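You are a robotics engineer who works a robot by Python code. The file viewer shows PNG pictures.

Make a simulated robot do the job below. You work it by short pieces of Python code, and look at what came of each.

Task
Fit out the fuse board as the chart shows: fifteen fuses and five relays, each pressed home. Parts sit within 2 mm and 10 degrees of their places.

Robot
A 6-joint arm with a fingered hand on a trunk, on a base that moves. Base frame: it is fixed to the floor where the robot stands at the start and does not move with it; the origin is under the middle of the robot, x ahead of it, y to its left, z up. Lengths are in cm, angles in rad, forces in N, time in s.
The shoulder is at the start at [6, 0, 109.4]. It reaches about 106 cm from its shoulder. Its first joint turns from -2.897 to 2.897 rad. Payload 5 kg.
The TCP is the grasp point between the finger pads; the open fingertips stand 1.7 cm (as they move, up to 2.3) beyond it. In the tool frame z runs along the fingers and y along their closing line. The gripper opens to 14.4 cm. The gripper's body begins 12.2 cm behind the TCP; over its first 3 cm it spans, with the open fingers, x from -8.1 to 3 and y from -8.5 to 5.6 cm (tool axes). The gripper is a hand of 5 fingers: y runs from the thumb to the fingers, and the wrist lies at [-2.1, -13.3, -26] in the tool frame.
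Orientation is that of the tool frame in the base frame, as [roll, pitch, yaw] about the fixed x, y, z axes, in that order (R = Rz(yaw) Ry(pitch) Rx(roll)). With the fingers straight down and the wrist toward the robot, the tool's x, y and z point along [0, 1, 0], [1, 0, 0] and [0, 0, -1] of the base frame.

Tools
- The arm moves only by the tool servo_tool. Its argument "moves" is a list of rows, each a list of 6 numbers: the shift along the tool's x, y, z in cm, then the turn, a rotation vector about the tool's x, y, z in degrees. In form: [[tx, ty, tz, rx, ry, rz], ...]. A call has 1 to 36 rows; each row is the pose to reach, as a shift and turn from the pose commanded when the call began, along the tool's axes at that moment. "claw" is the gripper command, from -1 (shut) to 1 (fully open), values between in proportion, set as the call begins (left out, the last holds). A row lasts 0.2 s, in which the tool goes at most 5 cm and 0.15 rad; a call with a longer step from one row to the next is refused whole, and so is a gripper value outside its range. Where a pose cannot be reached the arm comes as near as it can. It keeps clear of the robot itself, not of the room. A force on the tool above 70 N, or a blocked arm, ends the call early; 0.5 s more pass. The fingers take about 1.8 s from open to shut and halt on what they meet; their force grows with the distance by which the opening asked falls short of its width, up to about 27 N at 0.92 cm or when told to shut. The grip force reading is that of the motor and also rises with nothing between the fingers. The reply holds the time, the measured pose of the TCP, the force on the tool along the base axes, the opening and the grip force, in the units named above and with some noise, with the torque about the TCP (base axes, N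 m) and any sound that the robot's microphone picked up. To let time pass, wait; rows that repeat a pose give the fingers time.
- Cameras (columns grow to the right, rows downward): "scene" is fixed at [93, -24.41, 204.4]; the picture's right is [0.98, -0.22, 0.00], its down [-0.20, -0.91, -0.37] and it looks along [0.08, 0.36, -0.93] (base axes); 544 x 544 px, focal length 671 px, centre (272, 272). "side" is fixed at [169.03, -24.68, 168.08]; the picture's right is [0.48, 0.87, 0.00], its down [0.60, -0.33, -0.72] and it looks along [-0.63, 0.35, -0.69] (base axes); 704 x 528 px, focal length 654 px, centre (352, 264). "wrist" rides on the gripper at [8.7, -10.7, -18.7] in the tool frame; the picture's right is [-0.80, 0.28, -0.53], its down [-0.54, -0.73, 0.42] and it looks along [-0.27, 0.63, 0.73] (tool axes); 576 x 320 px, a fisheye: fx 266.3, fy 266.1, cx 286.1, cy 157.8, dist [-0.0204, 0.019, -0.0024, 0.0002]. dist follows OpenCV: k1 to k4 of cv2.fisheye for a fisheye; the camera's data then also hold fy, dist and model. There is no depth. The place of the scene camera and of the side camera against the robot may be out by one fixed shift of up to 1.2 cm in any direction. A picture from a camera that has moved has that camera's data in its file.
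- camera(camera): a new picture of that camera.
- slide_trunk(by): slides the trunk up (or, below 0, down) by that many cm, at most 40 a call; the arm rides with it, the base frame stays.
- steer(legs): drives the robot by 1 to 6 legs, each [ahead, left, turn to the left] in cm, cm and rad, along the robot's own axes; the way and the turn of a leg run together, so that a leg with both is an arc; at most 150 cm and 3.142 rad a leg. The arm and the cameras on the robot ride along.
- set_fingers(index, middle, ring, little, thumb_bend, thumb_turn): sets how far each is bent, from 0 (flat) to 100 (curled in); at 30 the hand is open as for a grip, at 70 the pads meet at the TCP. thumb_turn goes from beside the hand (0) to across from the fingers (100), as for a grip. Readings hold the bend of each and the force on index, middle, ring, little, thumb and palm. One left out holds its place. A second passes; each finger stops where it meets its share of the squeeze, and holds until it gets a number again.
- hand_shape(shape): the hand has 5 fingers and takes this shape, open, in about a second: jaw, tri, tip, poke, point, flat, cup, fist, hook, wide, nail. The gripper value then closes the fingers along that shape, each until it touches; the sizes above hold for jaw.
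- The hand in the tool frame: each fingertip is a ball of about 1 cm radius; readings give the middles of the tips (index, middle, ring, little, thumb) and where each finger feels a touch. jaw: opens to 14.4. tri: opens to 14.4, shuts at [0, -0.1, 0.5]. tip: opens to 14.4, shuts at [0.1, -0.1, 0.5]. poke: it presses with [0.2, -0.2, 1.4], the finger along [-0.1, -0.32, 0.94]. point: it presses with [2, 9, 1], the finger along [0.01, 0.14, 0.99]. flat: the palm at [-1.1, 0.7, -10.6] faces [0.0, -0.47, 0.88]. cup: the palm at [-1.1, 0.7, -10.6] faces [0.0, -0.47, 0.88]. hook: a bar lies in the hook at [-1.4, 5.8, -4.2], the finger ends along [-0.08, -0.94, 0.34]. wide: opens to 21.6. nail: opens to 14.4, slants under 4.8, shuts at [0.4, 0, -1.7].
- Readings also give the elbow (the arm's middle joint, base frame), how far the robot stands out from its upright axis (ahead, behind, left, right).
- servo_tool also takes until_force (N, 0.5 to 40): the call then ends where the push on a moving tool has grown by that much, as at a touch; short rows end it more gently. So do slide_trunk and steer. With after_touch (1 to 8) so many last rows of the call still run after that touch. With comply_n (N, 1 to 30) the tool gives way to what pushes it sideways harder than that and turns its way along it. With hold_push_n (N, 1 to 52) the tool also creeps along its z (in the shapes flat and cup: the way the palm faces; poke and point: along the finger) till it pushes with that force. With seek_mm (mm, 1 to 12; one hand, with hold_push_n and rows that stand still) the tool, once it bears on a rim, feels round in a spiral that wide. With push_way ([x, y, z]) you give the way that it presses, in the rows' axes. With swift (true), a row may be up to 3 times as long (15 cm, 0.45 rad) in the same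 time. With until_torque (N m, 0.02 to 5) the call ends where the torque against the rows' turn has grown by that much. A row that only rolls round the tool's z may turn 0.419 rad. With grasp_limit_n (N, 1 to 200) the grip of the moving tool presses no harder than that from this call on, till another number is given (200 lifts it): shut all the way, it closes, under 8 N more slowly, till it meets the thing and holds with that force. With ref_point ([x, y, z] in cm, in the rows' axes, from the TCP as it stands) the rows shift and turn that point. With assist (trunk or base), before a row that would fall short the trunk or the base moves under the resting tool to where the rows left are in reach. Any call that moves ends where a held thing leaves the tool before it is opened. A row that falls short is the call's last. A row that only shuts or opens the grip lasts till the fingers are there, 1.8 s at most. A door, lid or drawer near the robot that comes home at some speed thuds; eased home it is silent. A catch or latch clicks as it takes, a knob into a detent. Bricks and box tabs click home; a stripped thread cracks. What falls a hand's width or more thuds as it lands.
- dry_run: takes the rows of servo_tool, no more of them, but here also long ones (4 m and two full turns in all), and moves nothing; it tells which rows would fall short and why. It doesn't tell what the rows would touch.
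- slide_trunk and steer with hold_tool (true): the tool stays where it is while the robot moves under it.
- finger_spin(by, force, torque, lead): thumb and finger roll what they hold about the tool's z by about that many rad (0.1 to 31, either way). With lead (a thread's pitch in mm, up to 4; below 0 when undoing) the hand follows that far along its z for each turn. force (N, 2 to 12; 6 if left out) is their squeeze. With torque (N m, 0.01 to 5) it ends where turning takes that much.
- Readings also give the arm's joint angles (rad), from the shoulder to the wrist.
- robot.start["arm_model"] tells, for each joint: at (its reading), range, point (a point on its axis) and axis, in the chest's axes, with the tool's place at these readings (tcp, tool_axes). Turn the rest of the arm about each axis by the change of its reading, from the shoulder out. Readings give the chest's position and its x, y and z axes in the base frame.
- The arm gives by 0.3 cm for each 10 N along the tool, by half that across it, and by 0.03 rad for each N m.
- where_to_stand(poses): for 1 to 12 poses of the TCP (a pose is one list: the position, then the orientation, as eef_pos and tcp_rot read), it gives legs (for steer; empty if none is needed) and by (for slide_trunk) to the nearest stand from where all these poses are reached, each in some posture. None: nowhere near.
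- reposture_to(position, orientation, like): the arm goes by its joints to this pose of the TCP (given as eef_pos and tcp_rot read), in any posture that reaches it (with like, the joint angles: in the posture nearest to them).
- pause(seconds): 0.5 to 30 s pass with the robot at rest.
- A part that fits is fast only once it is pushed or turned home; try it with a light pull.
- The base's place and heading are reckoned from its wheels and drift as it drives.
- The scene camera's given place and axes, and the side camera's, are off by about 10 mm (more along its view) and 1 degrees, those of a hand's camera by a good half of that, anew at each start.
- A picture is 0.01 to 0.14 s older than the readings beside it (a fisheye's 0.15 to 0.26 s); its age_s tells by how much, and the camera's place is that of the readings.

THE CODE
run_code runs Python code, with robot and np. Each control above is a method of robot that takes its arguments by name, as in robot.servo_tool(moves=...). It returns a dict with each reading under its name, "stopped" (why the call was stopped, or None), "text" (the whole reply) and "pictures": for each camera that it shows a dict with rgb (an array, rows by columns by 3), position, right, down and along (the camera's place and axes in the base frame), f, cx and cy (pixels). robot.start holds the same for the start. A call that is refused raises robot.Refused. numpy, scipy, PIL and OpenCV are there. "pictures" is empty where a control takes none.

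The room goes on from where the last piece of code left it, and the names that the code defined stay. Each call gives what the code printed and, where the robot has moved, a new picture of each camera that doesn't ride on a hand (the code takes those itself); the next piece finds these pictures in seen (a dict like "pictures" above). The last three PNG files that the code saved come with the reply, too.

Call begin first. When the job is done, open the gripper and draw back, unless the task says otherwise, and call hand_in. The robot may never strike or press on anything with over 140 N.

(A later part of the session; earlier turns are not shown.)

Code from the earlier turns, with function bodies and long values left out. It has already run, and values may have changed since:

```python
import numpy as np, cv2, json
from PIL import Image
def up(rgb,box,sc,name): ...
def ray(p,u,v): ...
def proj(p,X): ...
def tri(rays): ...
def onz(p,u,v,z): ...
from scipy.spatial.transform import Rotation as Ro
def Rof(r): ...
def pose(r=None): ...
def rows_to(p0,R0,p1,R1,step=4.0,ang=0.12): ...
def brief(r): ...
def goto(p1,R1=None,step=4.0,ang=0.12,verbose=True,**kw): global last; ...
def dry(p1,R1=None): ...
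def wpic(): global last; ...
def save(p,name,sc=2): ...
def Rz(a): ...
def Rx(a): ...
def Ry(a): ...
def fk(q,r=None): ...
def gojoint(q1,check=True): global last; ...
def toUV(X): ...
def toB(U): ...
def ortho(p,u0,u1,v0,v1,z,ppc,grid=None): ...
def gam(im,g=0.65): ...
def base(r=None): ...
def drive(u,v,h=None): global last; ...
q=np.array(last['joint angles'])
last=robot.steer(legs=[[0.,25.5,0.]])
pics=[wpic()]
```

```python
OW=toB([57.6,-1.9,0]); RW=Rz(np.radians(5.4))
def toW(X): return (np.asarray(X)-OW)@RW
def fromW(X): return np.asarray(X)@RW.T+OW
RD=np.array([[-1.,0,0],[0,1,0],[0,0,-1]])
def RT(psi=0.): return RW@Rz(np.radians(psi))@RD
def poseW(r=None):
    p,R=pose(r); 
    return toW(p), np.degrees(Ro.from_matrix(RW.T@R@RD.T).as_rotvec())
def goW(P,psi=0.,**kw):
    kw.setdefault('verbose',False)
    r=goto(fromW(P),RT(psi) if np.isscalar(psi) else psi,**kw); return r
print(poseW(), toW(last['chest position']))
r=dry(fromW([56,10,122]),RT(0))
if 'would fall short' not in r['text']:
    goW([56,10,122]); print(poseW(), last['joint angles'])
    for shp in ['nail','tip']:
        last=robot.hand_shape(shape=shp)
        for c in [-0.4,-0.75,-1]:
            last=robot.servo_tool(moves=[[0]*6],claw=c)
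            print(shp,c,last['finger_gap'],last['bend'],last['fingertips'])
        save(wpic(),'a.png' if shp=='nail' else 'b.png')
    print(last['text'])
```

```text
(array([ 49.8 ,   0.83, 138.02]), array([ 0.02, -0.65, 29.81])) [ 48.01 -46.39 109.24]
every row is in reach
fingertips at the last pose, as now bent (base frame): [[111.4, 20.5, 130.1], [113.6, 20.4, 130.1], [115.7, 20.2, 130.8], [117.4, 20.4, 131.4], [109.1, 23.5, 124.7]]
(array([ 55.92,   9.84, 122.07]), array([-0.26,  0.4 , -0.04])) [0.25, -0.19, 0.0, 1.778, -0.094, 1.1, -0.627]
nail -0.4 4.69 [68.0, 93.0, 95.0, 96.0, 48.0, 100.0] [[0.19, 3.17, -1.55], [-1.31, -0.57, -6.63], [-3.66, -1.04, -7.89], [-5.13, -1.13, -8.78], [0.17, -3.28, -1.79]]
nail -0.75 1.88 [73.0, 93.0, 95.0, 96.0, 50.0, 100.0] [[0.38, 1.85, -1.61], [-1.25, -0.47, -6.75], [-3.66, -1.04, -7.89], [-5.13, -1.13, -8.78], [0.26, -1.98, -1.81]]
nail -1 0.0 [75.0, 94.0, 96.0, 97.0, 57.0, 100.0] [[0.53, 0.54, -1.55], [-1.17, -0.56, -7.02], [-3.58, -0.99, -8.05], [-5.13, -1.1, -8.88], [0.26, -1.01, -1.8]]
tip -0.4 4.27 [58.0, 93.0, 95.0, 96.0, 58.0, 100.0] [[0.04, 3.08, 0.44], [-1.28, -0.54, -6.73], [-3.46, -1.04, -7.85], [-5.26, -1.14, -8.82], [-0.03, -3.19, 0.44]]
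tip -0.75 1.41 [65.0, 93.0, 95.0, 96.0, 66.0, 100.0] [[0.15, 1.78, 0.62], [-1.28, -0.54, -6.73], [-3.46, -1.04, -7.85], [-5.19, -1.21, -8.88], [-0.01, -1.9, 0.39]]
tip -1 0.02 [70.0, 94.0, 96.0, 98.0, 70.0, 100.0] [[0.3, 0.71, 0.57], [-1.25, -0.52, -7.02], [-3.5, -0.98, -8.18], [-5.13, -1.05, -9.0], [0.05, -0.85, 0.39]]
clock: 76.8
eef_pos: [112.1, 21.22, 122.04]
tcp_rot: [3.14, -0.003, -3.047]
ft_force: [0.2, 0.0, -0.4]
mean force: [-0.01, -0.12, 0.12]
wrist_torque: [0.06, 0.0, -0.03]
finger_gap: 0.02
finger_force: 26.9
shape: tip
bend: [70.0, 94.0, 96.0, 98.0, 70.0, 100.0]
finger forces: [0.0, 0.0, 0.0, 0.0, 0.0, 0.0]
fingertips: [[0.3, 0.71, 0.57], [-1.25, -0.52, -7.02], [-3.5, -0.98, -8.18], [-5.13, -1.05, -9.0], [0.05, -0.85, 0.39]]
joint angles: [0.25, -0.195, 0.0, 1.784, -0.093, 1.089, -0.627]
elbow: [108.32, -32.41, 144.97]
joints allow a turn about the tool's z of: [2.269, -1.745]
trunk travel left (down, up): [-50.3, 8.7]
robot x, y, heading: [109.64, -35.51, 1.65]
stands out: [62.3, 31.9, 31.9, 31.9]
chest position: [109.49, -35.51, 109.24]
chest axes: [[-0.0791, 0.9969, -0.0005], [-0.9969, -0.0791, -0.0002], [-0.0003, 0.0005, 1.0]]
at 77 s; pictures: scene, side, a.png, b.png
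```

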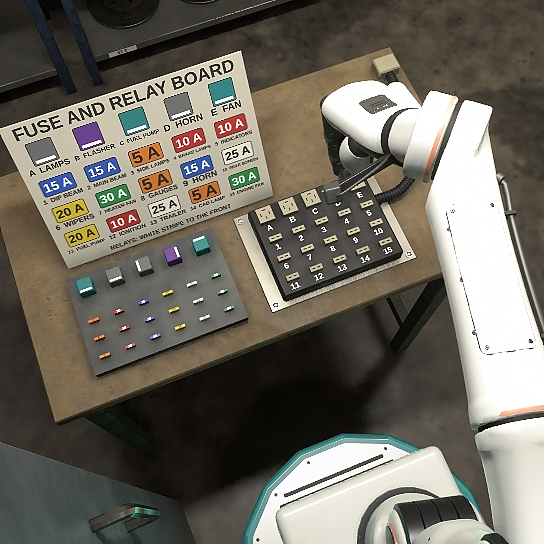

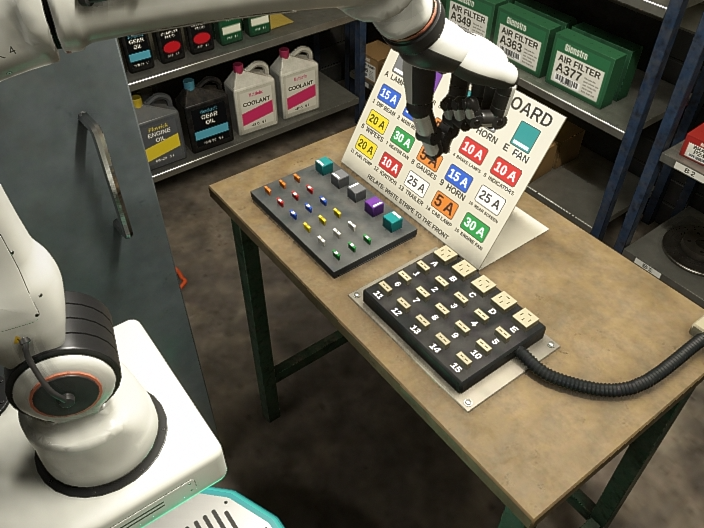

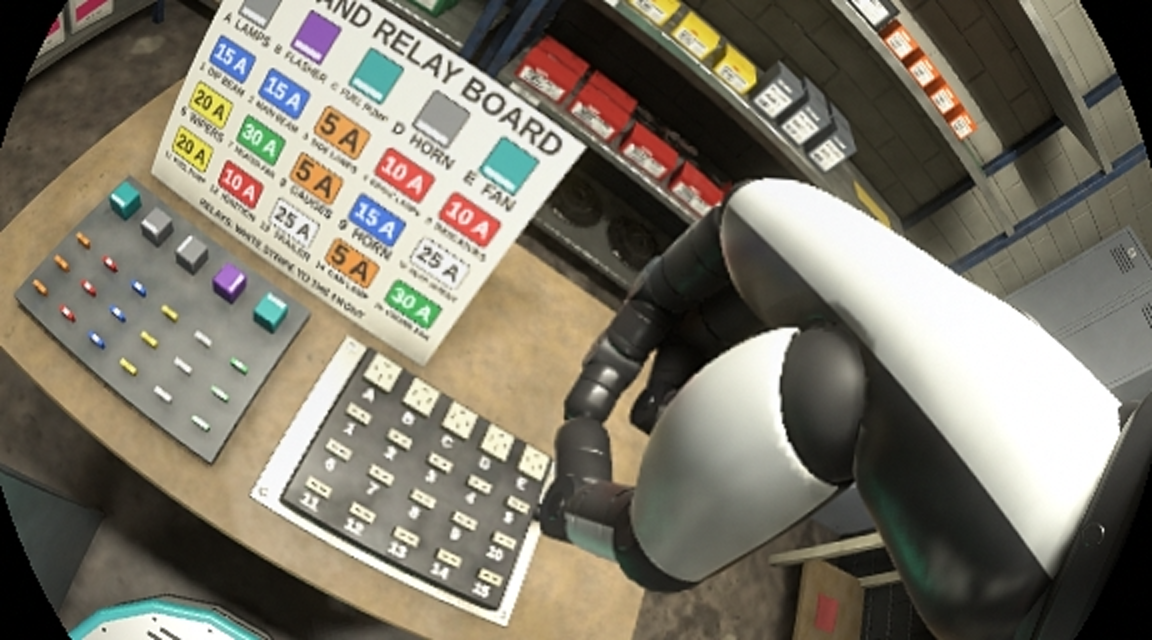

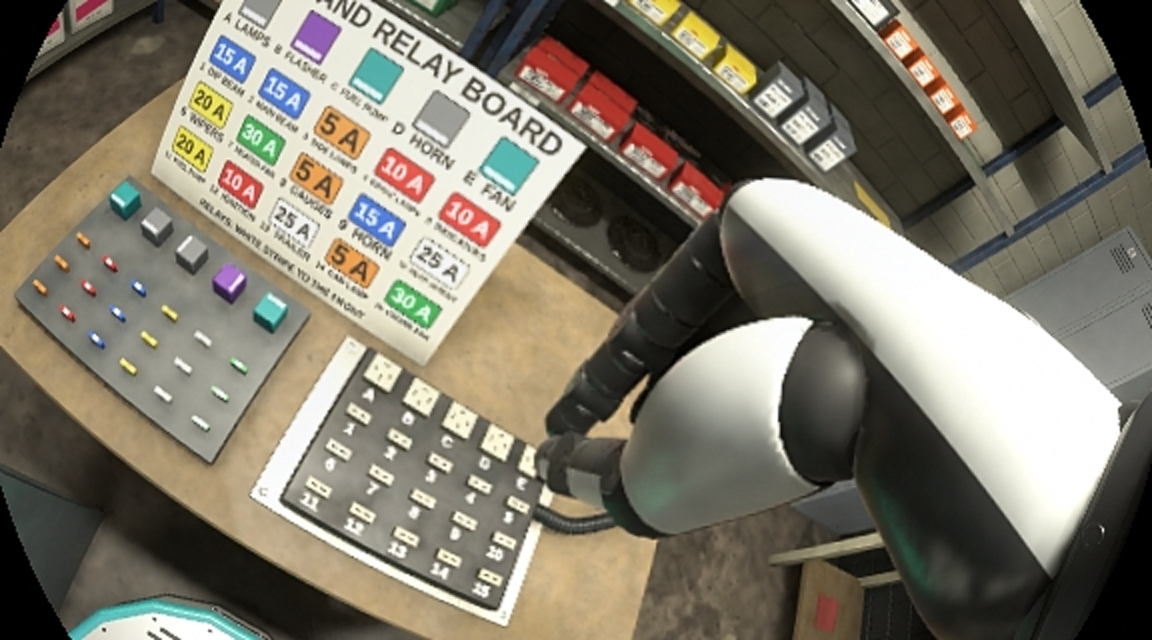

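```python
last=robot.servo_tool(moves=[[0]*6],claw=-0.3)
shots=[]
def shot(tag='',n=1,store=True):
    global last
    last=robot.pause(seconds=0.5)
    ps=[wpic() for i in range(n)]
    p=dict(ps[0]); p['rgb']=np.mean([x['rgb'] for x in ps],0).round().astype(np.uint8)
    p['all']=[{k:x[k] for k in ('position','right','down','along')} for x in ps]
    p['r']=last; p['tag']=tag
    if store: shots.append(p)
    return p
goW([60,14,106]); goW([64,16,98]); p=shot('b',3); print(poseW())
for x in p['all']: print(np.round(x['position'],3).tolist(),np.round(x['along'],4).tolist())
for i in range(4):
    r=robot.pause(seconds=0.5); print(r['eef_pos'],r['tcp_rot'],r['joint angles'],r['chest position'],r['mean force'])
up(p['rgb'],(60,60,360,320),4,'a.png')
goW([36,16,98]); p=shot('t',3); print(poseW())
up(p['rgb'],(60,60,360,320),4,'b.png')
```

```text
(array([63.98, 16.16, 98.28]), array([-0.21, -0.06,  0.08]))
[111.88, 16.61, 116.71] [0.2102, 0.6467, -0.7333]
[111.88, 16.61, 116.71] [0.2102, 0.6467, -0.7333]
[111.88, 16.61, 116.71] [0.2102, 0.6467, -0.7333]
[119.49, 28.24, 98.28] [-3.138, 0.002, -3.046] [0.379, 0.18, 0.0, 1.969, 0.426, 0.517, -0.969] [109.57, -35.44, 109.28] [0.07, 0.05, -0.42]
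[119.49, 28.24, 98.28] [-3.138, 0.002, -3.046] [0.379, 0.18, 0.0, 1.969, 0.426, 0.517, -0.969] [109.57, -35.44, 109.28] [0.08, 0.04, 0.24]
[119.49, 28.24, 98.28] [-3.138, 0.002, -3.046] [0.379, 0.18, 0.0, 1.969, 0.426, 0.517, -0.969] [109.57, -35.44, 109.28] [0.37, -0.06, -0.35]
[119.49, 28.24, 98.28] [-3.138, 0.002, -3.046] [0.379, 0.18, 0.0, 1.969, 0.426, 0.517, -0.969] [109.57, -35.44, 109.28] [-0.12, 0.32, 0.18]
(array([36.02, 15.78, 97.77]), array([ 0.15, -0.29, -0.04]))
at 86 s; pictures: scene, side, a.png, b.png
```

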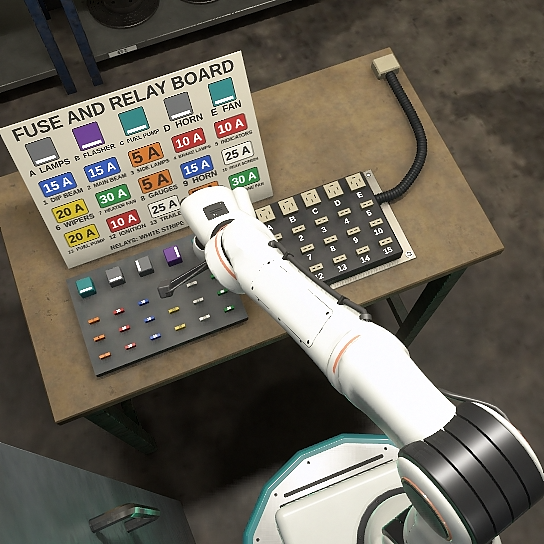

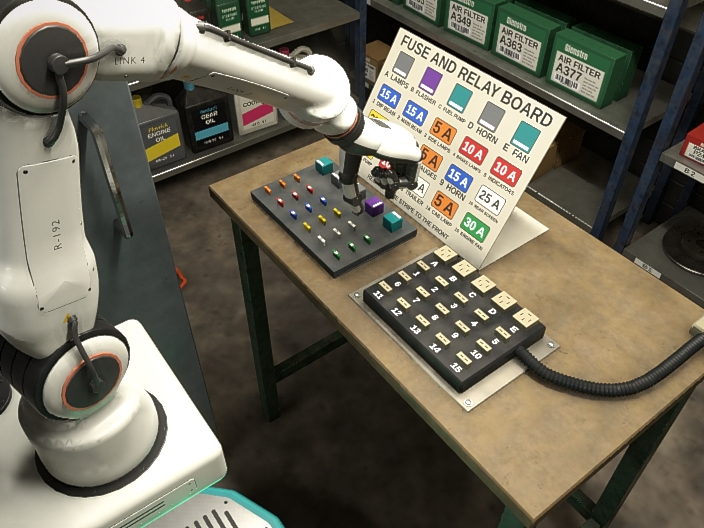

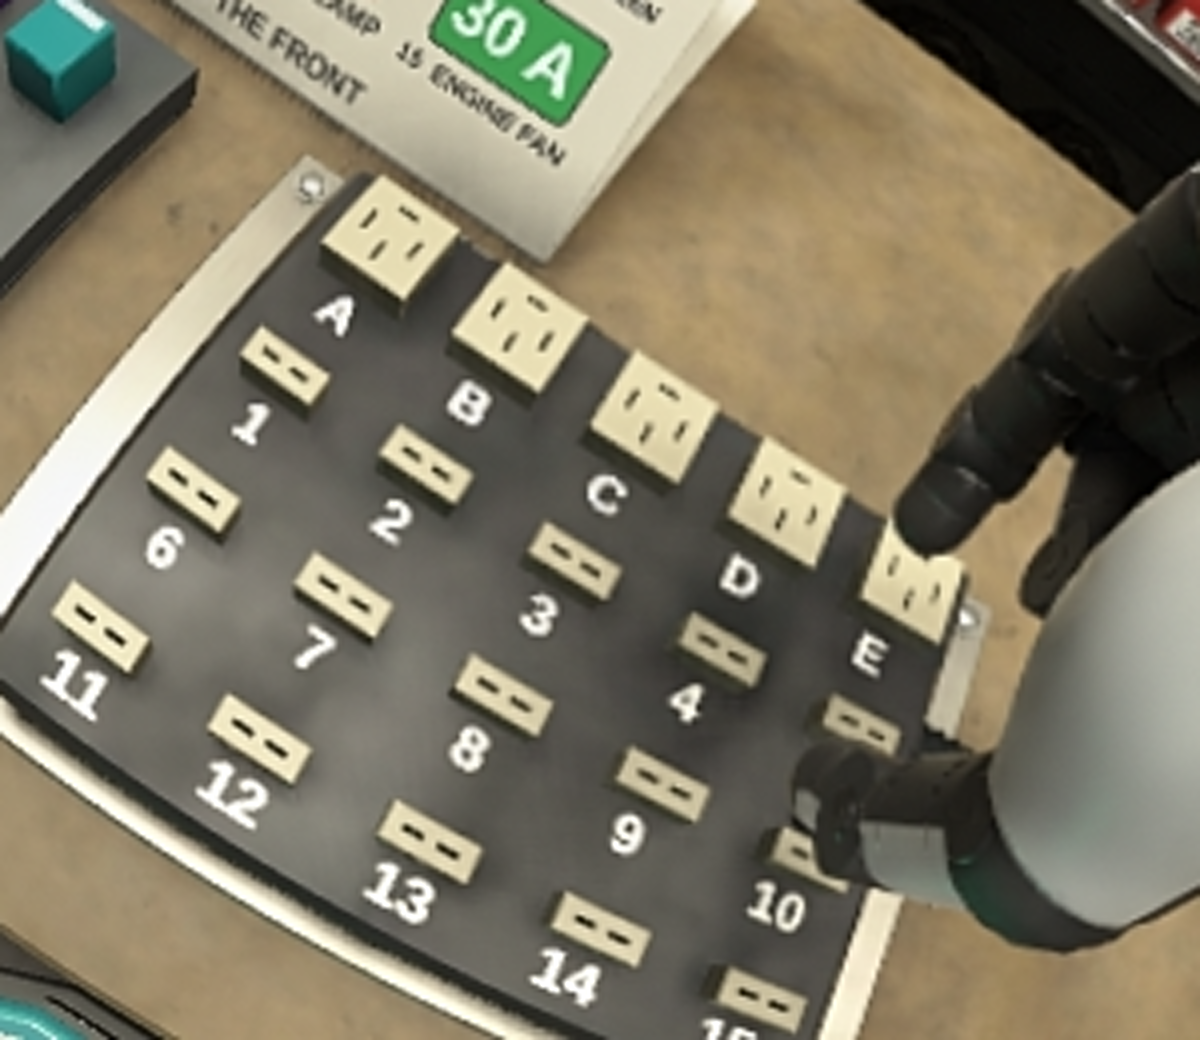

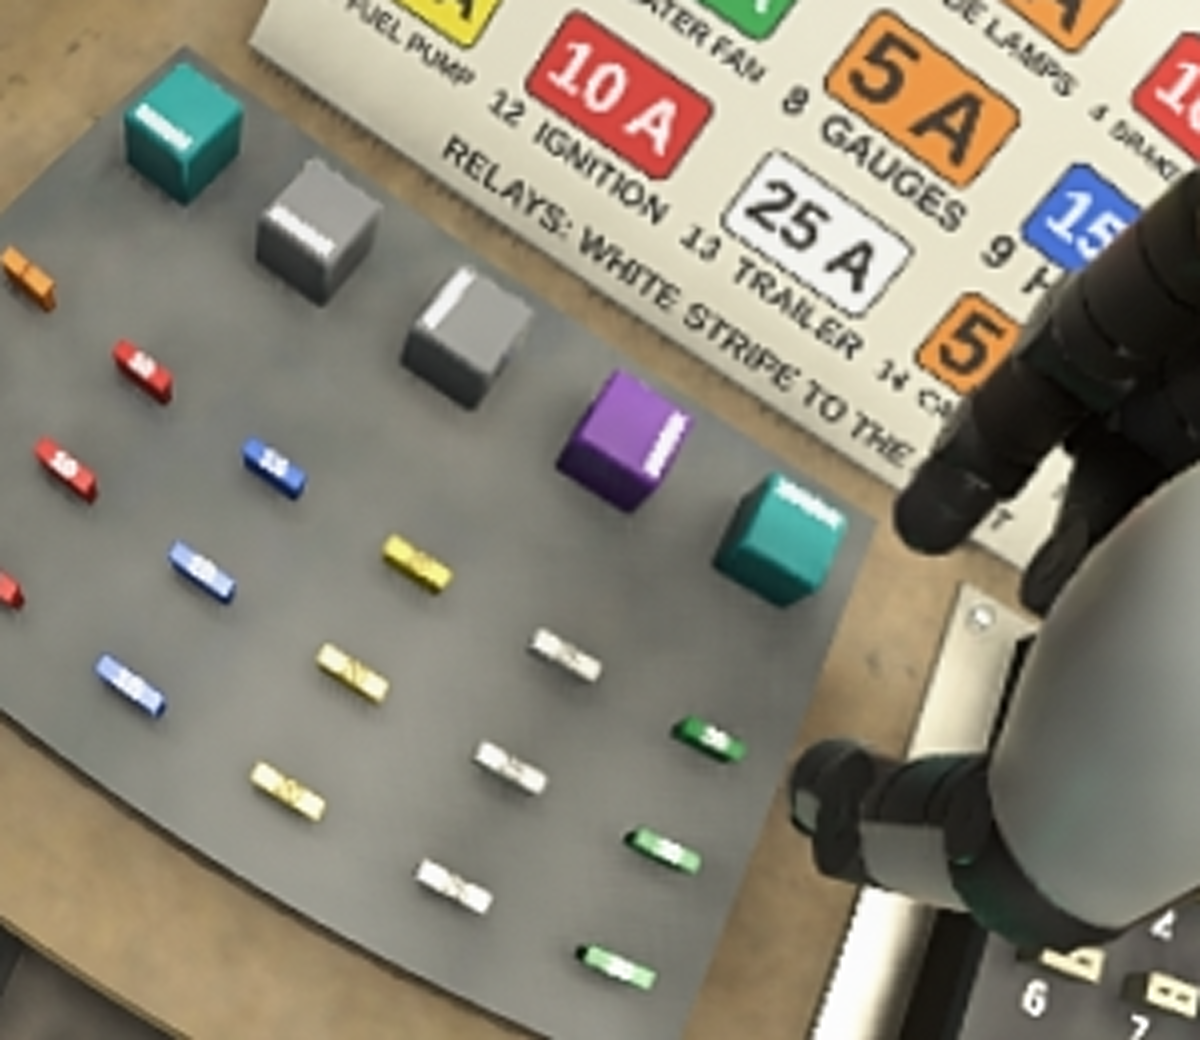

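```python
CAM=np.array([8.7,-10.7,-18.7])
def RTt(psi,ta=0,tb=0): return RW@Rz(np.radians(psi))@Rx(np.radians(ta))@Ry(np.radians(tb))@RD
def safe_go(P,R,**kw):
    p0,R0_=pose()
    r=robot.dry_run(moves=rows_to(p0,R0_,fromW(P),R))
    if 'would fall short' in r['text']:
        print('SKIP',P,r['text'][:260]); return False
    goW(P,R,**kw)
    if last['stopped']: print('STOP',last['stopped']); raise RuntimeError
    return True
last=robot.servo_tool(moves=[[0]*6],claw=0.2)
views=[([58,18,99],(0,0,0)),([68,20,96],(0,0,0)),([72,16,104],(0,0,0)),([66,20,100],(0,15,0)),([66,14,100],(0,-12,0)),
([66,18,100],(0,0,15)),([66,18,100],(0,0,-15)),([62,22,99],(30,0,0)),([56,22,100],(60,0,0)),([52,20,101],(90,0,0)),
([60,20,108],(40,0,0)),([68,14,99],(-30,0,0)),([68,10,99],(-60,0,0)),([66,8,100],(-90,0,0)),([66,12,108],(-40,0,0)),([62,14,112],(0,0,0))]
for P_,o in views:
    if safe_go(P_,RTt(*o)):
        shot('b',2); print(P_,o,last['joint angles'])
```

```text
[58, 18, 99] (0, 0, 0) [0.243, 0.164, 0.0, 1.965, 0.276, 0.475, -0.695]
[68, 20, 96] (0, 0, 0) [0.419, 0.34, 0.0, 1.815, 0.475, 0.531, -1.051]
[72, 16, 104] (0, 0, 0) [0.532, 0.206, 0.0, 1.785, 0.351, 0.757, -1.1]
[66, 20, 100] (0, 15, 0) [0.443, 0.185, 0.0, 2.035, 1.285, 0.421, -1.773]
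[66, 14, 100] (0, -12, 0) [0.386, 0.234, 0.0, 1.794, 0.03, 0.838, -0.777]
[66, 18, 100] (0, 0, 15) [0.522, 0.319, 0.0, 1.772, 0.585, 0.862, -1.21]
[66, 18, 100] (0, 0, -15) [0.265, 0.168, 0.0, 1.946, -0.199, 0.398, -0.389]
[62, 22, 99] (30, 0, 0) [0.391, 0.415, 0.0, 1.623, 0.473, 0.949, -1.614]
[56, 22, 100] (60, 0, 0) [0.326, 0.541, 0.0, 1.408, 0.307, 1.382, -2.059]
[52, 20, 101] (90, 0, 0) [0.255, 0.646, 0.0, 1.22, 0.063, 1.799, -2.52]
[60, 20, 108] (40, 0, 0) [0.393, 0.335, 0.0, 1.51, 0.307, 1.262, -1.719]
[68, 14, 99] (-30, 0, 0) [0.326, 0.106, 0.0, 2.04, -0.419, 0.431, 0.328]
[68, 10, 99] (-60, 0, 0) [0.211, 0.077, 0.0, 2.073, -0.979, 0.785, 1.152]
[66, 8, 100] (-90, 0, 0) [0.08, 0.148, 0.0, 1.963, -1.107, 1.285, 1.499]
[66, 12, 108] (-40, 0, 0) [0.25, -0.038, 0.0, 1.97, -0.62, 0.761, 0.497]
[62, 14, 112] (0, 0, 0) [0.358, -0.023, 0.0, 1.855, 0.126, 0.84, -0.785]
at 121 s; pictures: scene, side
```

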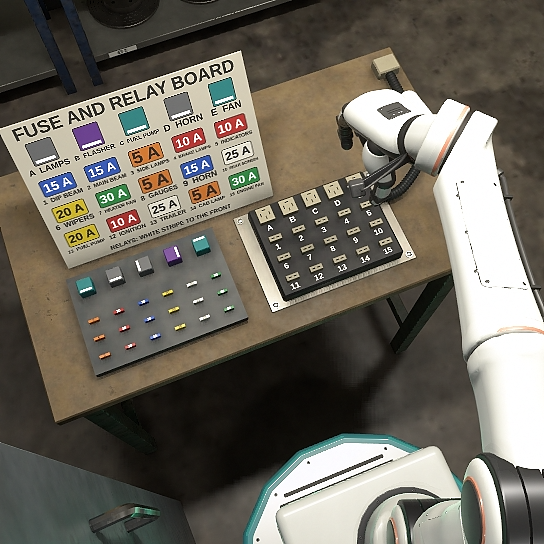

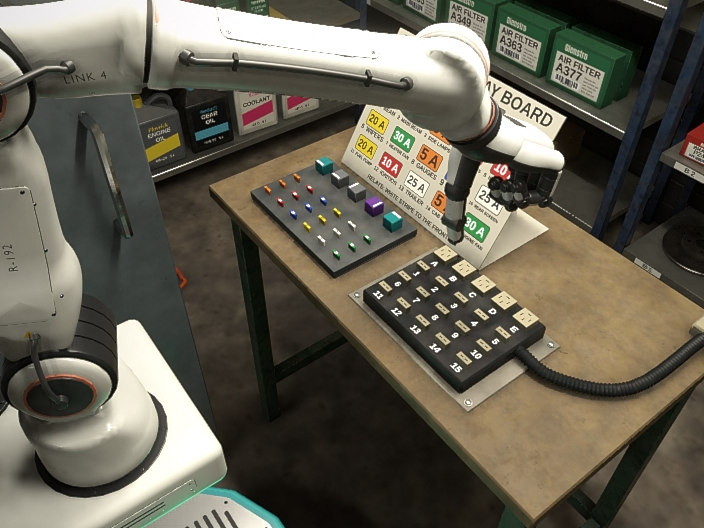

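```python
def orthoW(p,a0,a1,b0,b1,z,ppc,grid=None,interp=cv2.INTER_CUBIC):
    W=int(round((a1-a0)*ppc));H=int(round((b1-b0)*ppc))
    uu,vv=np.meshgrid(a0+(np.arange(W)+.5)/ppc,b1-(np.arange(H)+.5)/ppc)
    X=fromW(np.stack([uu.ravel(),vv.ravel(),np.full(uu.size,z)],1))
    q=proj(p,X).astype(np.float32)-PIX0
    im=cv2.remap(p['rgb'],q[:,0].reshape(H,W),q[:,1].reshape(H,W),interp)
    if grid:
        for u in np.arange(np.ceil(a0/grid)*grid,a1,grid):
            x=int((u-a0)*ppc); cv2.line(im,(x,0),(x,H),(0,255,255),1); cv2.putText(im,f'{u:g}',(x+2,12),0,0.4,(255,255,0))
        for v in np.arange(np.ceil(b0/grid)*grid,b1,grid):
            y=int((b1-v)*ppc); cv2.line(im,(0,y),(W,y),(0,255,255),1); cv2.putText(im,f'{v:g}',(2,y-2),0,0.4,(255,255,0))
    return im
PIX0=0.0
def mosaic(ims,nc):
    ims=list(ims)
    while len(ims)%nc: ims.append(np.zeros_like(ims[0]))
    return np.vstack([np.hstack(ims[i:i+nc]) for i in range(0,len(ims),nc)])
B=[p for p in shots if p['tag']=='b']
Image.fromarray(mosaic([orthoW(p,42,74,2,28,89.5,12,5) for p in B[:16]],4)).save('a.png')
```

```text
at 121 s; pictures: a.png
```

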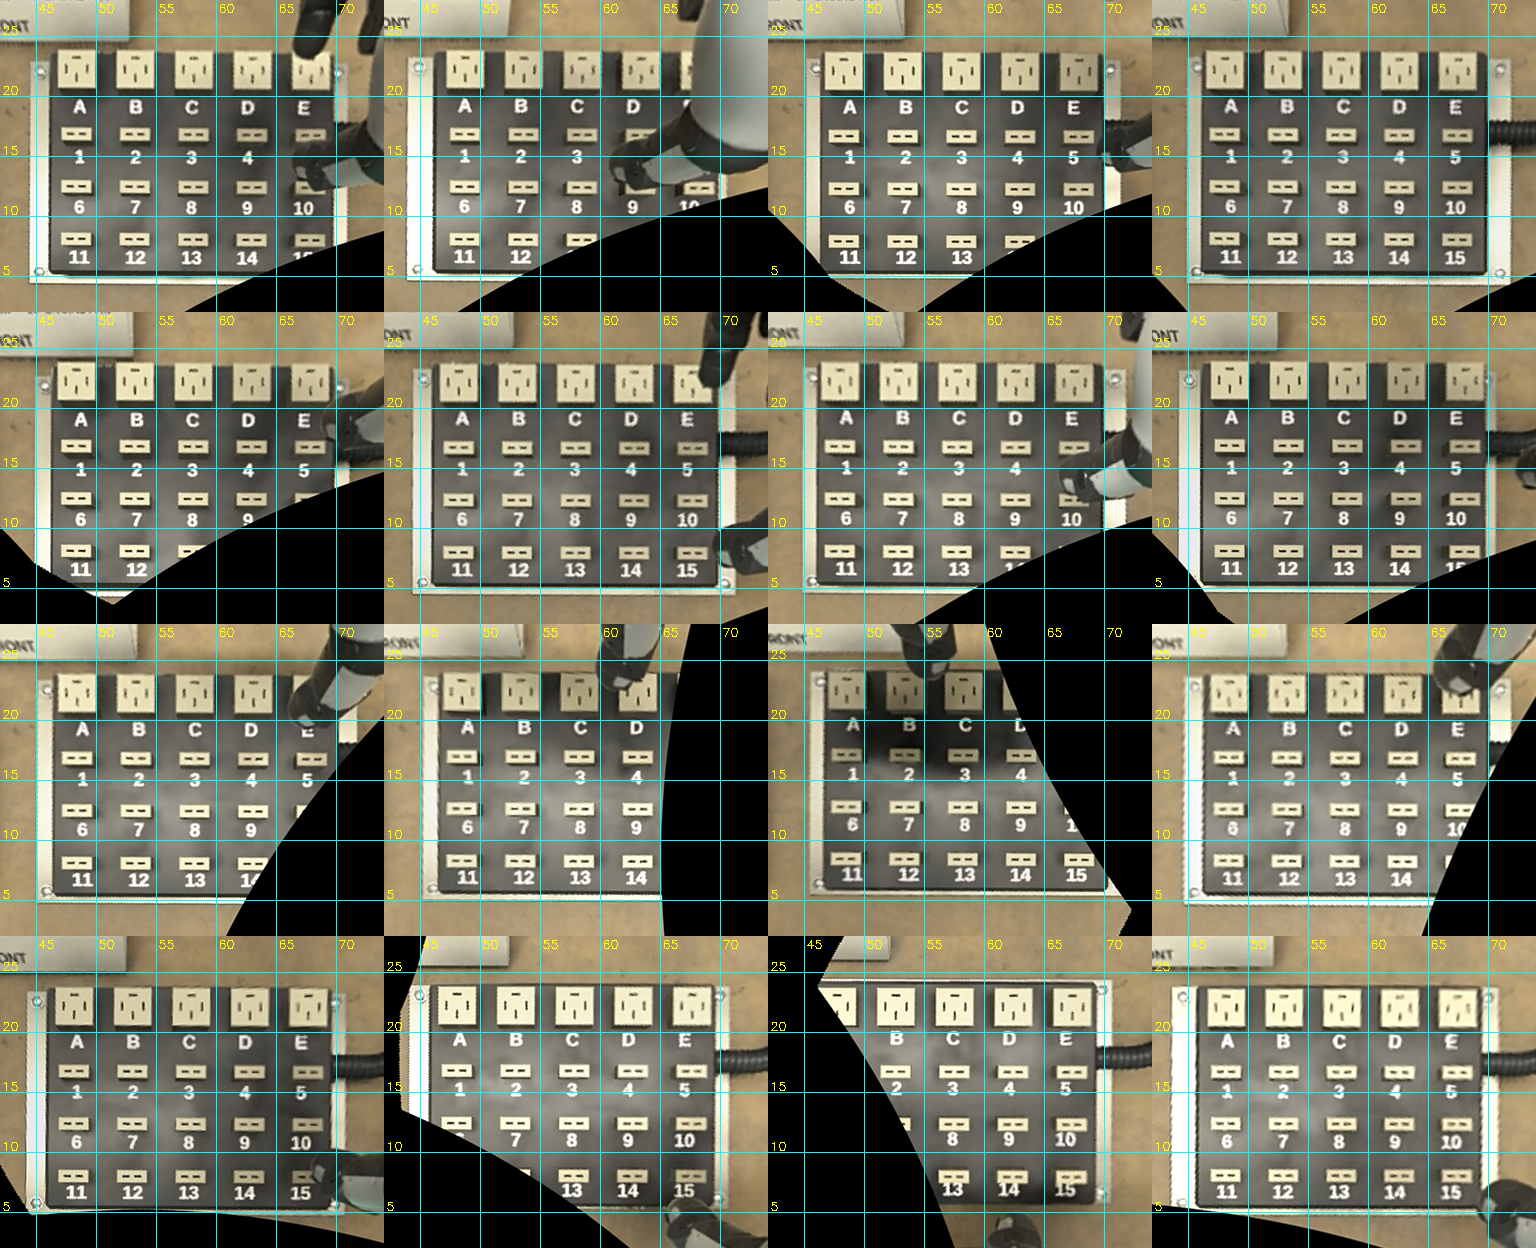

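```python
last=robot.slide_trunk(by=-10); print(brief(last))
goW([62,14,110]); last=robot.slide_trunk(by=-9); print(brief(last), last['chest position'])
for p in shots: p['set']=0
views=[([58,18,99],(0,0,0)),([66,18,95],(0,0,0)),([62,14,95],(0,0,0)),([72,16,102],(0,0,0)),([66,20,100],(0,15,0)),([66,14,100],(0,-12,0)),
([66,18,100],(0,0,15)),([66,18,100],(0,0,-15)),([62,22,98],(30,0,0)),([58,20,98],(60,0,0)),([54,18,98],(90,0,0)),
([60,20,106],(40,0,0)),([68,14,97],(-30,0,0)),([68,10,97],(-60,0,0)),([64,8,97],(-90,0,0)),([66,12,106],(-40,0,0)),([62,14,110],(0,0,0)),([52,14,99],(0,0,0))]
for P_,o in views:
    if safe_go(P_,RTt(*o)):
        shot('b',2)['set']=1; print(P_,o,last['joint angles'],last['chest position'])
```

```text
t=123.0 p=[117.55, 25.9, 102.03] rot=[3.136, -0.001, -3.045] F=[0.0, -0.4, -0.2] gap=8.44 gf=0.0 stop=None
t=125.4 p=[117.76, 25.95, 101.04] rot=[-3.138, -0.001, -3.051] F=[0.1, 0.4, -0.4] gap=8.44 gf=0.0 stop=None [109.54, -35.5, 90.39]
[58, 18, 99] (0, 0, 0) [0.241, 0.042, 0.0, 1.637, -0.059, 0.986, -0.602] [109.53, -35.49, 90.39]
[66, 18, 95] (0, 0, 0) [0.405, 0.12, 0.0, 1.641, 0.101, 0.941, -0.843] [109.55, -35.48, 90.39]
[62, 14, 95] (0, 0, 0) [0.356, -0.024, 0.0, 1.808, 0.08, 0.897, -0.766] [109.54, -35.5, 90.39]
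[72, 16, 102] (0, 0, 0) [0.531, 0.147, 0.0, 1.438, 0.049, 1.194, -0.983] [109.56, -35.48, 90.39]
[66, 20, 100] (0, 15, 0) [0.442, 0.016, 0.0, 1.747, 0.452, 0.724, -1.023] [109.55, -35.49, 90.39]
[66, 14, 100] (0, -12, 0) [0.386, 0.169, 0.0, 1.41, -0.208, 1.372, -0.834] [109.55, -35.48, 90.39]
[66, 18, 100] (0, 0, 15) [0.52, 0.197, 0.0, 1.461, 0.234, 1.258, -0.969] [109.56, -35.48, 90.39]
[66, 18, 100] (0, 0, -15) [0.278, 0.052, 0.0, 1.607, -0.265, 0.925, -0.62] [109.54, -35.48, 90.39]
[62, 22, 98] (30, 0, 0) [0.393, 0.326, 0.0, 1.306, 0.18, 1.353, -1.454] [109.55, -35.46, 90.39]
[58, 20, 98] (60, 0, 0) [0.368, 0.449, 0.0, 1.131, 0.082, 1.785, -2.018] [109.53, -35.45, 90.32]
[54, 18, 98] (90, 0, 0) [0.295, 0.574, 0.0, 0.941, -0.175, 2.251, -2.604] [109.52, -35.44, 90.32]
[60, 20, 106] (40, 0, 0) [0.389, 0.349, 0.0, 1.082, 0.061, 1.695, -1.621] [109.53, -35.46, 90.32]
[68, 14, 97] (-30, 0, 0) [0.332, -0.023, 0.0, 1.754, -0.389, 0.901, 0.009] [109.61, -35.48, 90.48]
[68, 10, 97] (-60, 0, 0) [0.204, -0.058, 0.0, 1.792, -0.883, 1.19, 0.71] [109.6, -35.48, 90.48]
[64, 8, 97] (-90, 0, 0) [0.042, 0.03, 0.0, 1.7, -1.162, 1.686, 1.114] [109.59, -35.48, 90.48]
[66, 12, 106] (-40, 0, 0) [0.251, -0.07, 0.0, 1.585, -0.63, 1.225, 0.164] [109.6, -35.48, 90.48]
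[62, 14, 110] (0, 0, 0) [0.354, 0.002, 0.0, 1.415, -0.127, 1.325, -0.778] [109.61, -35.48, 90.48]
[52, 14, 99] (0, 0, 0) [0.127, -0.103, 0.0, 1.789, -0.14, 0.956, -0.447] [109.59, -35.49, 90.48]
at 162 s; pictures: scene, side
```

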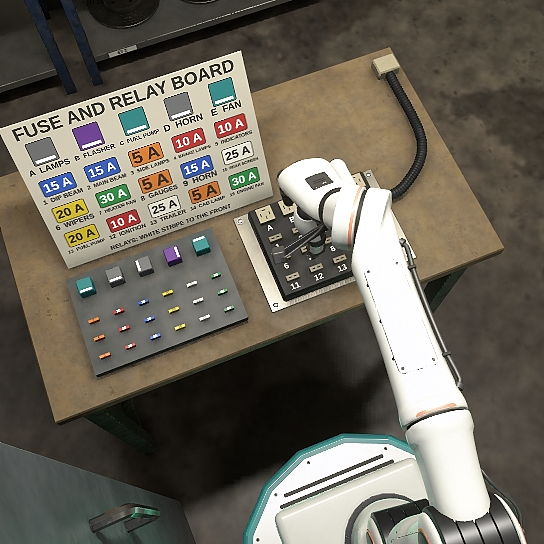

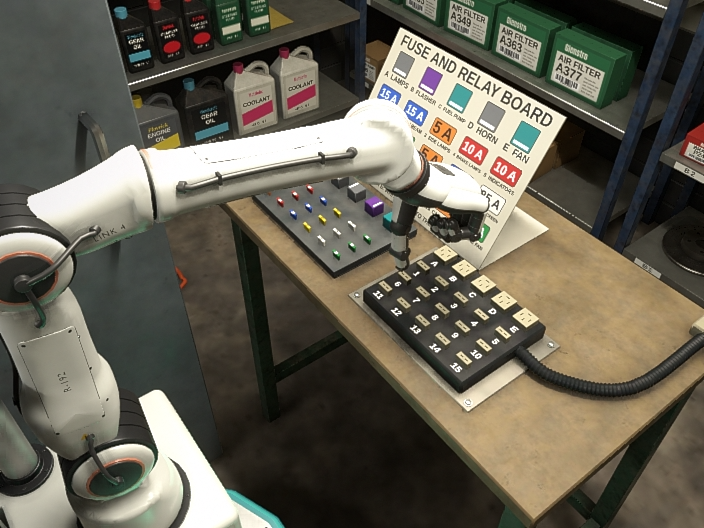

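```python
views=[([42,16,98],(0,0,0)),([36,12,95],(0,0,0)),([35,17,98],(0,10,0)),([28,14,96],(0,0,0)),([22,12,96],(0,0,0)),([24,17,99],(0,10,0)),([26,16,99],(30,0,0)),([24,16,99],(60,0,0)),
([32,16,104],(20,0,0)),([38,14,99],(-30,0,0)),([38,10,99],(-55,0,0)),([34,14,108],(0,0,0)),([44,16,102],(0,0,0))]
for P_,o in views:
    if safe_go(P_,RTt(*o)):
        shot('t',2)['set']=1; print(P_,o,last['joint angles'],last['chest position'])
T=[p for p in shots if p['tag']=='t' and p['set']==1]
Image.fromarray(mosaic([orthoW(p,6,42,2,28,88.3,12,5) for p in T[:12]],3)).save('a.png')
```

```text
[42, 16, 98] (0, 0, 0) [-0.11, -0.047, 0.0, 1.759, -0.326, 0.922, -0.11] [109.56, -35.48, 90.48]
[36, 12, 95] (0, 0, 0) [-0.264, -0.131, 0.0, 1.92, -0.452, 0.85, 0.152] [109.53, -35.6, 90.5]
[35, 17, 98] (0, 10, 0) [-0.286, -0.105, 0.0, 1.885, -0.534, 0.681, 0.309] [109.53, -35.6, 90.5]
[28, 14, 96] (0, 0, 0) [-0.429, -0.005, 0.0, 1.758, -0.595, 0.956, 0.328] [109.51, -35.59, 90.5]
[22, 12, 96] (0, 0, 0) [-0.564, 0.023, 0.0, 1.733, -0.691, 1.004, 0.473] [109.5, -35.6, 90.5]
[24, 17, 99] (0, 10, 0) [-0.515, 0.007, 0.0, 1.737, -0.771, 0.838, 0.571] [109.5, -35.59, 90.5]
[26, 16, 99] (30, 0, 0) [-0.305, 0.073, 0.0, 1.602, -0.077, 0.974, -0.567] [109.51, -35.58, 90.5]
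[24, 16, 99] (60, 0, 0) [-0.234, 0.223, 0.0, 1.415, 0.161, 1.297, -1.34] [109.44, -35.49, 90.38]
[32, 16, 104] (20, 0, 0) [-0.225, 0.009, 0.0, 1.552, -0.19, 1.096, -0.469] [109.46, -35.52, 90.38]
[38, 14, 99] (-30, 0, 0) [-0.363, -0.026, 0.0, 1.712, -0.906, 1.265, 0.689] [109.46, -35.52, 90.38]
[38, 10, 99] (-55, 0, 0) [-0.461, 0.009, 0.0, 1.67, -1.136, 1.655, 1.009] [109.45, -35.53, 90.38]
[34, 14, 108] (0, 0, 0) [-0.302, -0.045, 0.0, 1.511, -0.543, 1.241, -0.019] [109.46, -35.53, 90.38]
[44, 16, 102] (0, 0, 0) [-0.059, -0.056, 0.0, 1.67, -0.314, 1.033, -0.215] [109.48, -35.52, 90.38]
at 186 s; pictures: scene, side, a.png
```

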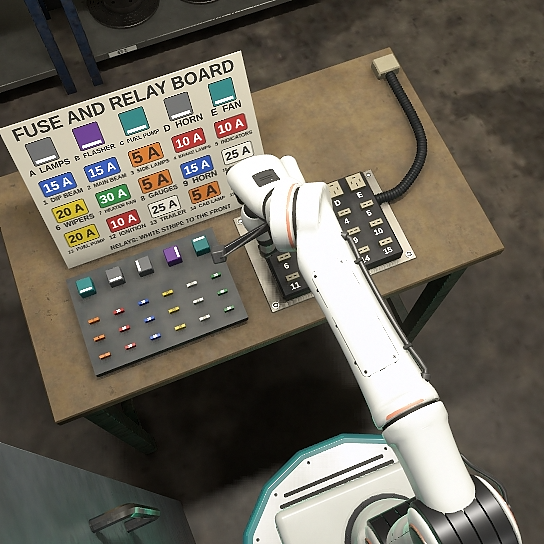

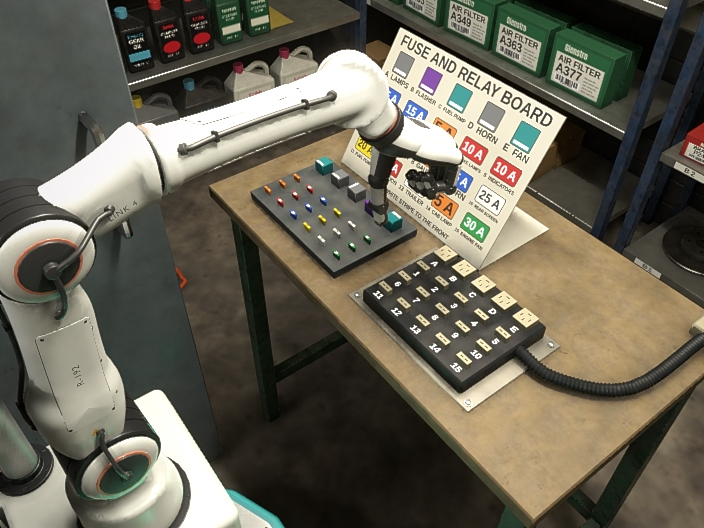

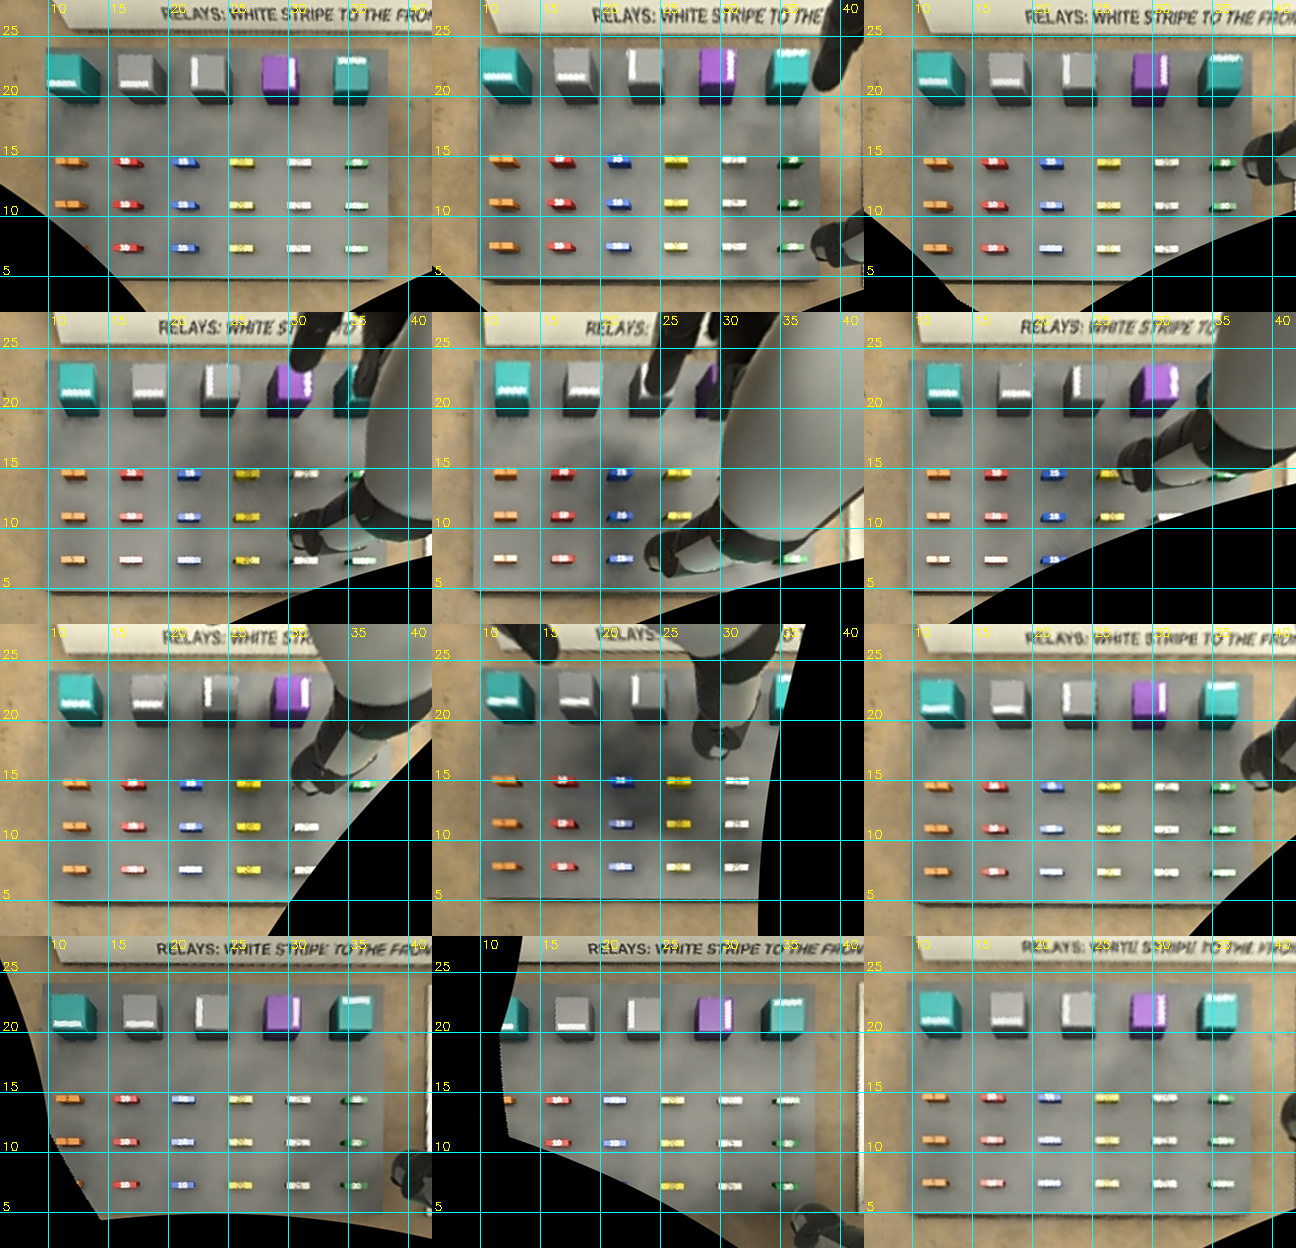

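```python
from scipy.optimize import least_squares
from scipy.ndimage import gaussian_filter
PPC=30
def rect_t(w,h,rects,ppc=PPC,bg=70,blur=0.07):
    ss=4;W=int(round(w*ppc));H=int(round(h*ppc))
    xx,yy=np.meshgrid((np.arange(W*ss)+.5)/ppc/ss-W/ppc/2,H/ppc/2-(np.arange(H*ss)+.5)/ppc/ss)
    im=np.full(xx.shape,float(bg))
    for cx,cy,rw,rh,val in rects: im[(abs(xx-cx)<rw/2)&(abs(yy-cy)<rh/2)]=val
    im=im.reshape(H,ss,W,ss).mean((1,3))
    return gaussian_filter(im,blur*ppc).astype(np.float32)
TF=rect_t(3.1,1.5,[(0,0,2.45,1.0,210),(-0.45,0,0.55,0.14,30),(0.45,0,0.55,0.14,30)])
TR=rect_t(3.7,3.5,[(0,0,3.1,3.1,210),(0,0.85,0.7,0.1,40),(-0.85,0,0.1,0.7,40),(0.85,0,0.1,0.7,40),(0,-0.7,0.1,0.7,40)])
def match(im,t):
    r=cv2.matchTemplate(im.astype(np.float32),t,cv2.TM_CCOEFF_NORMED)
    j,i=np.unravel_index(r.argmax(),r.shape)
    if i in(0,r.shape[1]-1) or j in (0,r.shape[0]-1): return None,0
    dx=0.5*(r[j,i-1]-r[j,i+1])/(r[j,i-1]-2*r[j,i]+r[j,i+1]); dy=0.5*(r[j-1,i]-r[j+1,i])/(r[j-1,i]-2*r[j,i]+r[j+1,i])
    return np.array([i+dx-(r.shape[1]-1)/2,-(j+dy-(r.shape[0]-1)/2)])/PPC,r[j,i]
def find(p,X,t,m=0.7):
    w=t.shape[1]/PPC/2+m;h=t.shape[0]/PPC/2+m
    im=orthoW(p,X[0]-w,X[0]+w,X[1]-h,X[1]+h,X[2],PPC)
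    if (im.max(2)==0).mean()>0.002: return None,0,im
    d,sc_=match(im.astype(np.float32).mean(2),t)
    if d is None: return None,0,im
    return np.array([X[0]+d[0],X[1]+d[1],X[2]]),sc_,im
SOCK={}
for i in range(5):
    SOCK['ABCDE'[i]]=np.array([48.4+4.85*i,22.1,89.5])
    for j in range(3): SOCK[1+i+5*j]=np.array([48.4+4.85*i,16.8-4.4*j,89.5])
def detect_b(p,SOCK):
    out={}
    for k,X in SOCK.items():
        Y,sc_,_=find(p,X,TR if isinstance(k,str) else TF)
        if Y is not None and sc_>(0.80 if isinstance(k,str) else 0.85): out[k]=proj(p,fromW(Y))[0]
    return out
B=[p for p in shots if p['tag']=='b']
for p in B: p['obs']=detect_b(p,SOCK)
print([len(p['obs']) for p in B])
# nominal camera in tool
Cs=[];Rs=[]
for p in B:
    pp,RR=pose(p['r']); Cs.append(RR.T@(p['position']-pp)); Rs.append(RR.T@np.array([p['right'],p['down'],p['along']]).T)
np.set_printoptions(precision=3)
print(np.mean(Cs,0),np.std(Cs,0)); print(np.mean(Rs,0),np.std(Rs,0))
CAM0=np.mean(Cs,0); RC0=Ro.from_matrix(np.array(Rs)).mean().as_matrix()
def campic(p,he,dp=np.zeros(3),drv=np.zeros(3)):
    pp,RR=pose(p['r']); RR=Ro.from_rotvec(drv).as_matrix()@RR
    Rc=RR@RC0@Ro.from_rotvec(he[3:6]).as_matrix()
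    q=dict(p); q['position']=pp+dp+RR@(CAM0+he[:3]); q['right'],q['down'],q['along']=Rc.T
    if len(he)>6: q['f']=266.3*(1+he[6]); q['fy']=266.1*(1+he[6]); q['cx']=286.1+he[7]; q['cy']=157.8+he[8]
    return q
keys=list(SOCK)
def fit(Bs,mode=0,intr=False):
    nh=9 if intr else 6
    def res(x):
        he=x[:nh];X=x[nh:].reshape(-1,3);o=[]
        for p in Bs:
            dp=np.zeros(3)
            if mode: dp=-(np.array(p['r']['chest position'])-p['chest0'])
            q=campic(p,he,dp); ks=list(p['obs'])
            o.append((proj(q,fromW(X[[keys.index(k) for k in ks]]))-np.array([p['obs'][k] for k in ks])).ravel())
        return np.concatenate(o)
    x0=np.r_[np.zeros(nh),np.array([SOCK[k] for k in keys]).ravel()]
    r=least_squares(res,x0,loss='soft_l1',f_scale=0.5)
    print('mode',mode,'rms px',np.sqrt(np.mean(r.fun**2)),'he',r.x[:nh])
    return r.x[:nh],r.x[nh:].reshape(-1,3)
for st in (0,1):
    c=np.mean([p['r']['chest position'] for p in shots if p['set']==st],0)
    for p in shots:
        if p['set']==st: p['chest0']=c
for st in (0,1):
  for mode in (0,1):
    he,X=fit([p for p in B if p['set']==st],mode); print(X[[0,3,16,19]].ravel())
he,X=fit(B,0,True)
```

```text
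[17, 12, 18, 20, 15, 19, 17, 19, 15, 14, 14, 17, 19, 16, 12, 20, 20, 12, 16, 15, 20, 15, 19, 17, 19, 15, 14, 11, 17, 19, 16, 14, 20, 20, 10]
[  8.664 -10.757 -18.579] [0.091 0.124 0.085]
[[-0.796 -0.543 -0.268]
 [ 0.284 -0.726  0.627]
 [-0.534  0.423  0.732]] [[0.001 0.001 0.001]
 [0.001 0.001 0.001]
 [0.001 0.001 0.001]]
mode 0 rms px 0.5288831180526697 he [ 0.236  0.401 -0.232 -0.004  0.003  0.003]
[48.524 22.049 90.824 48.387  8.458 90.758 67.376 21.997 90.562 67.243  8.271 90.559]
mode 1 rms px 0.5473304871384308 he [-0.014  0.405 -0.293 -0.004 -0.003  0.006]
[48.608 21.955 91.009 48.465  8.402 90.983 67.386 21.914 90.629 67.303  8.246 90.426]
mode 0 rms px 0.5317859745123715 he [ 0.237  0.477 -0.252 -0.005  0.003  0.004]
[48.5   22.173 90.673 48.372  8.496 90.72  67.359 21.954 90.722 67.272  8.324 90.639]
mode 1 rms px 0.6030239808979697 he [ 0.297  0.494 -0.264 -0.006  0.005  0.003]
[48.489 22.141 90.76  48.335  8.493 90.752 67.323 21.952 90.714 67.224  8.312 90.617]
mode 0 rms px 0.5411545804847481 he [ 0.214  0.449 -0.218 -0.013  0.005  0.001 -0.001  0.582  2.544]
at 186 s; pictures: none, as the robot has not moved
```

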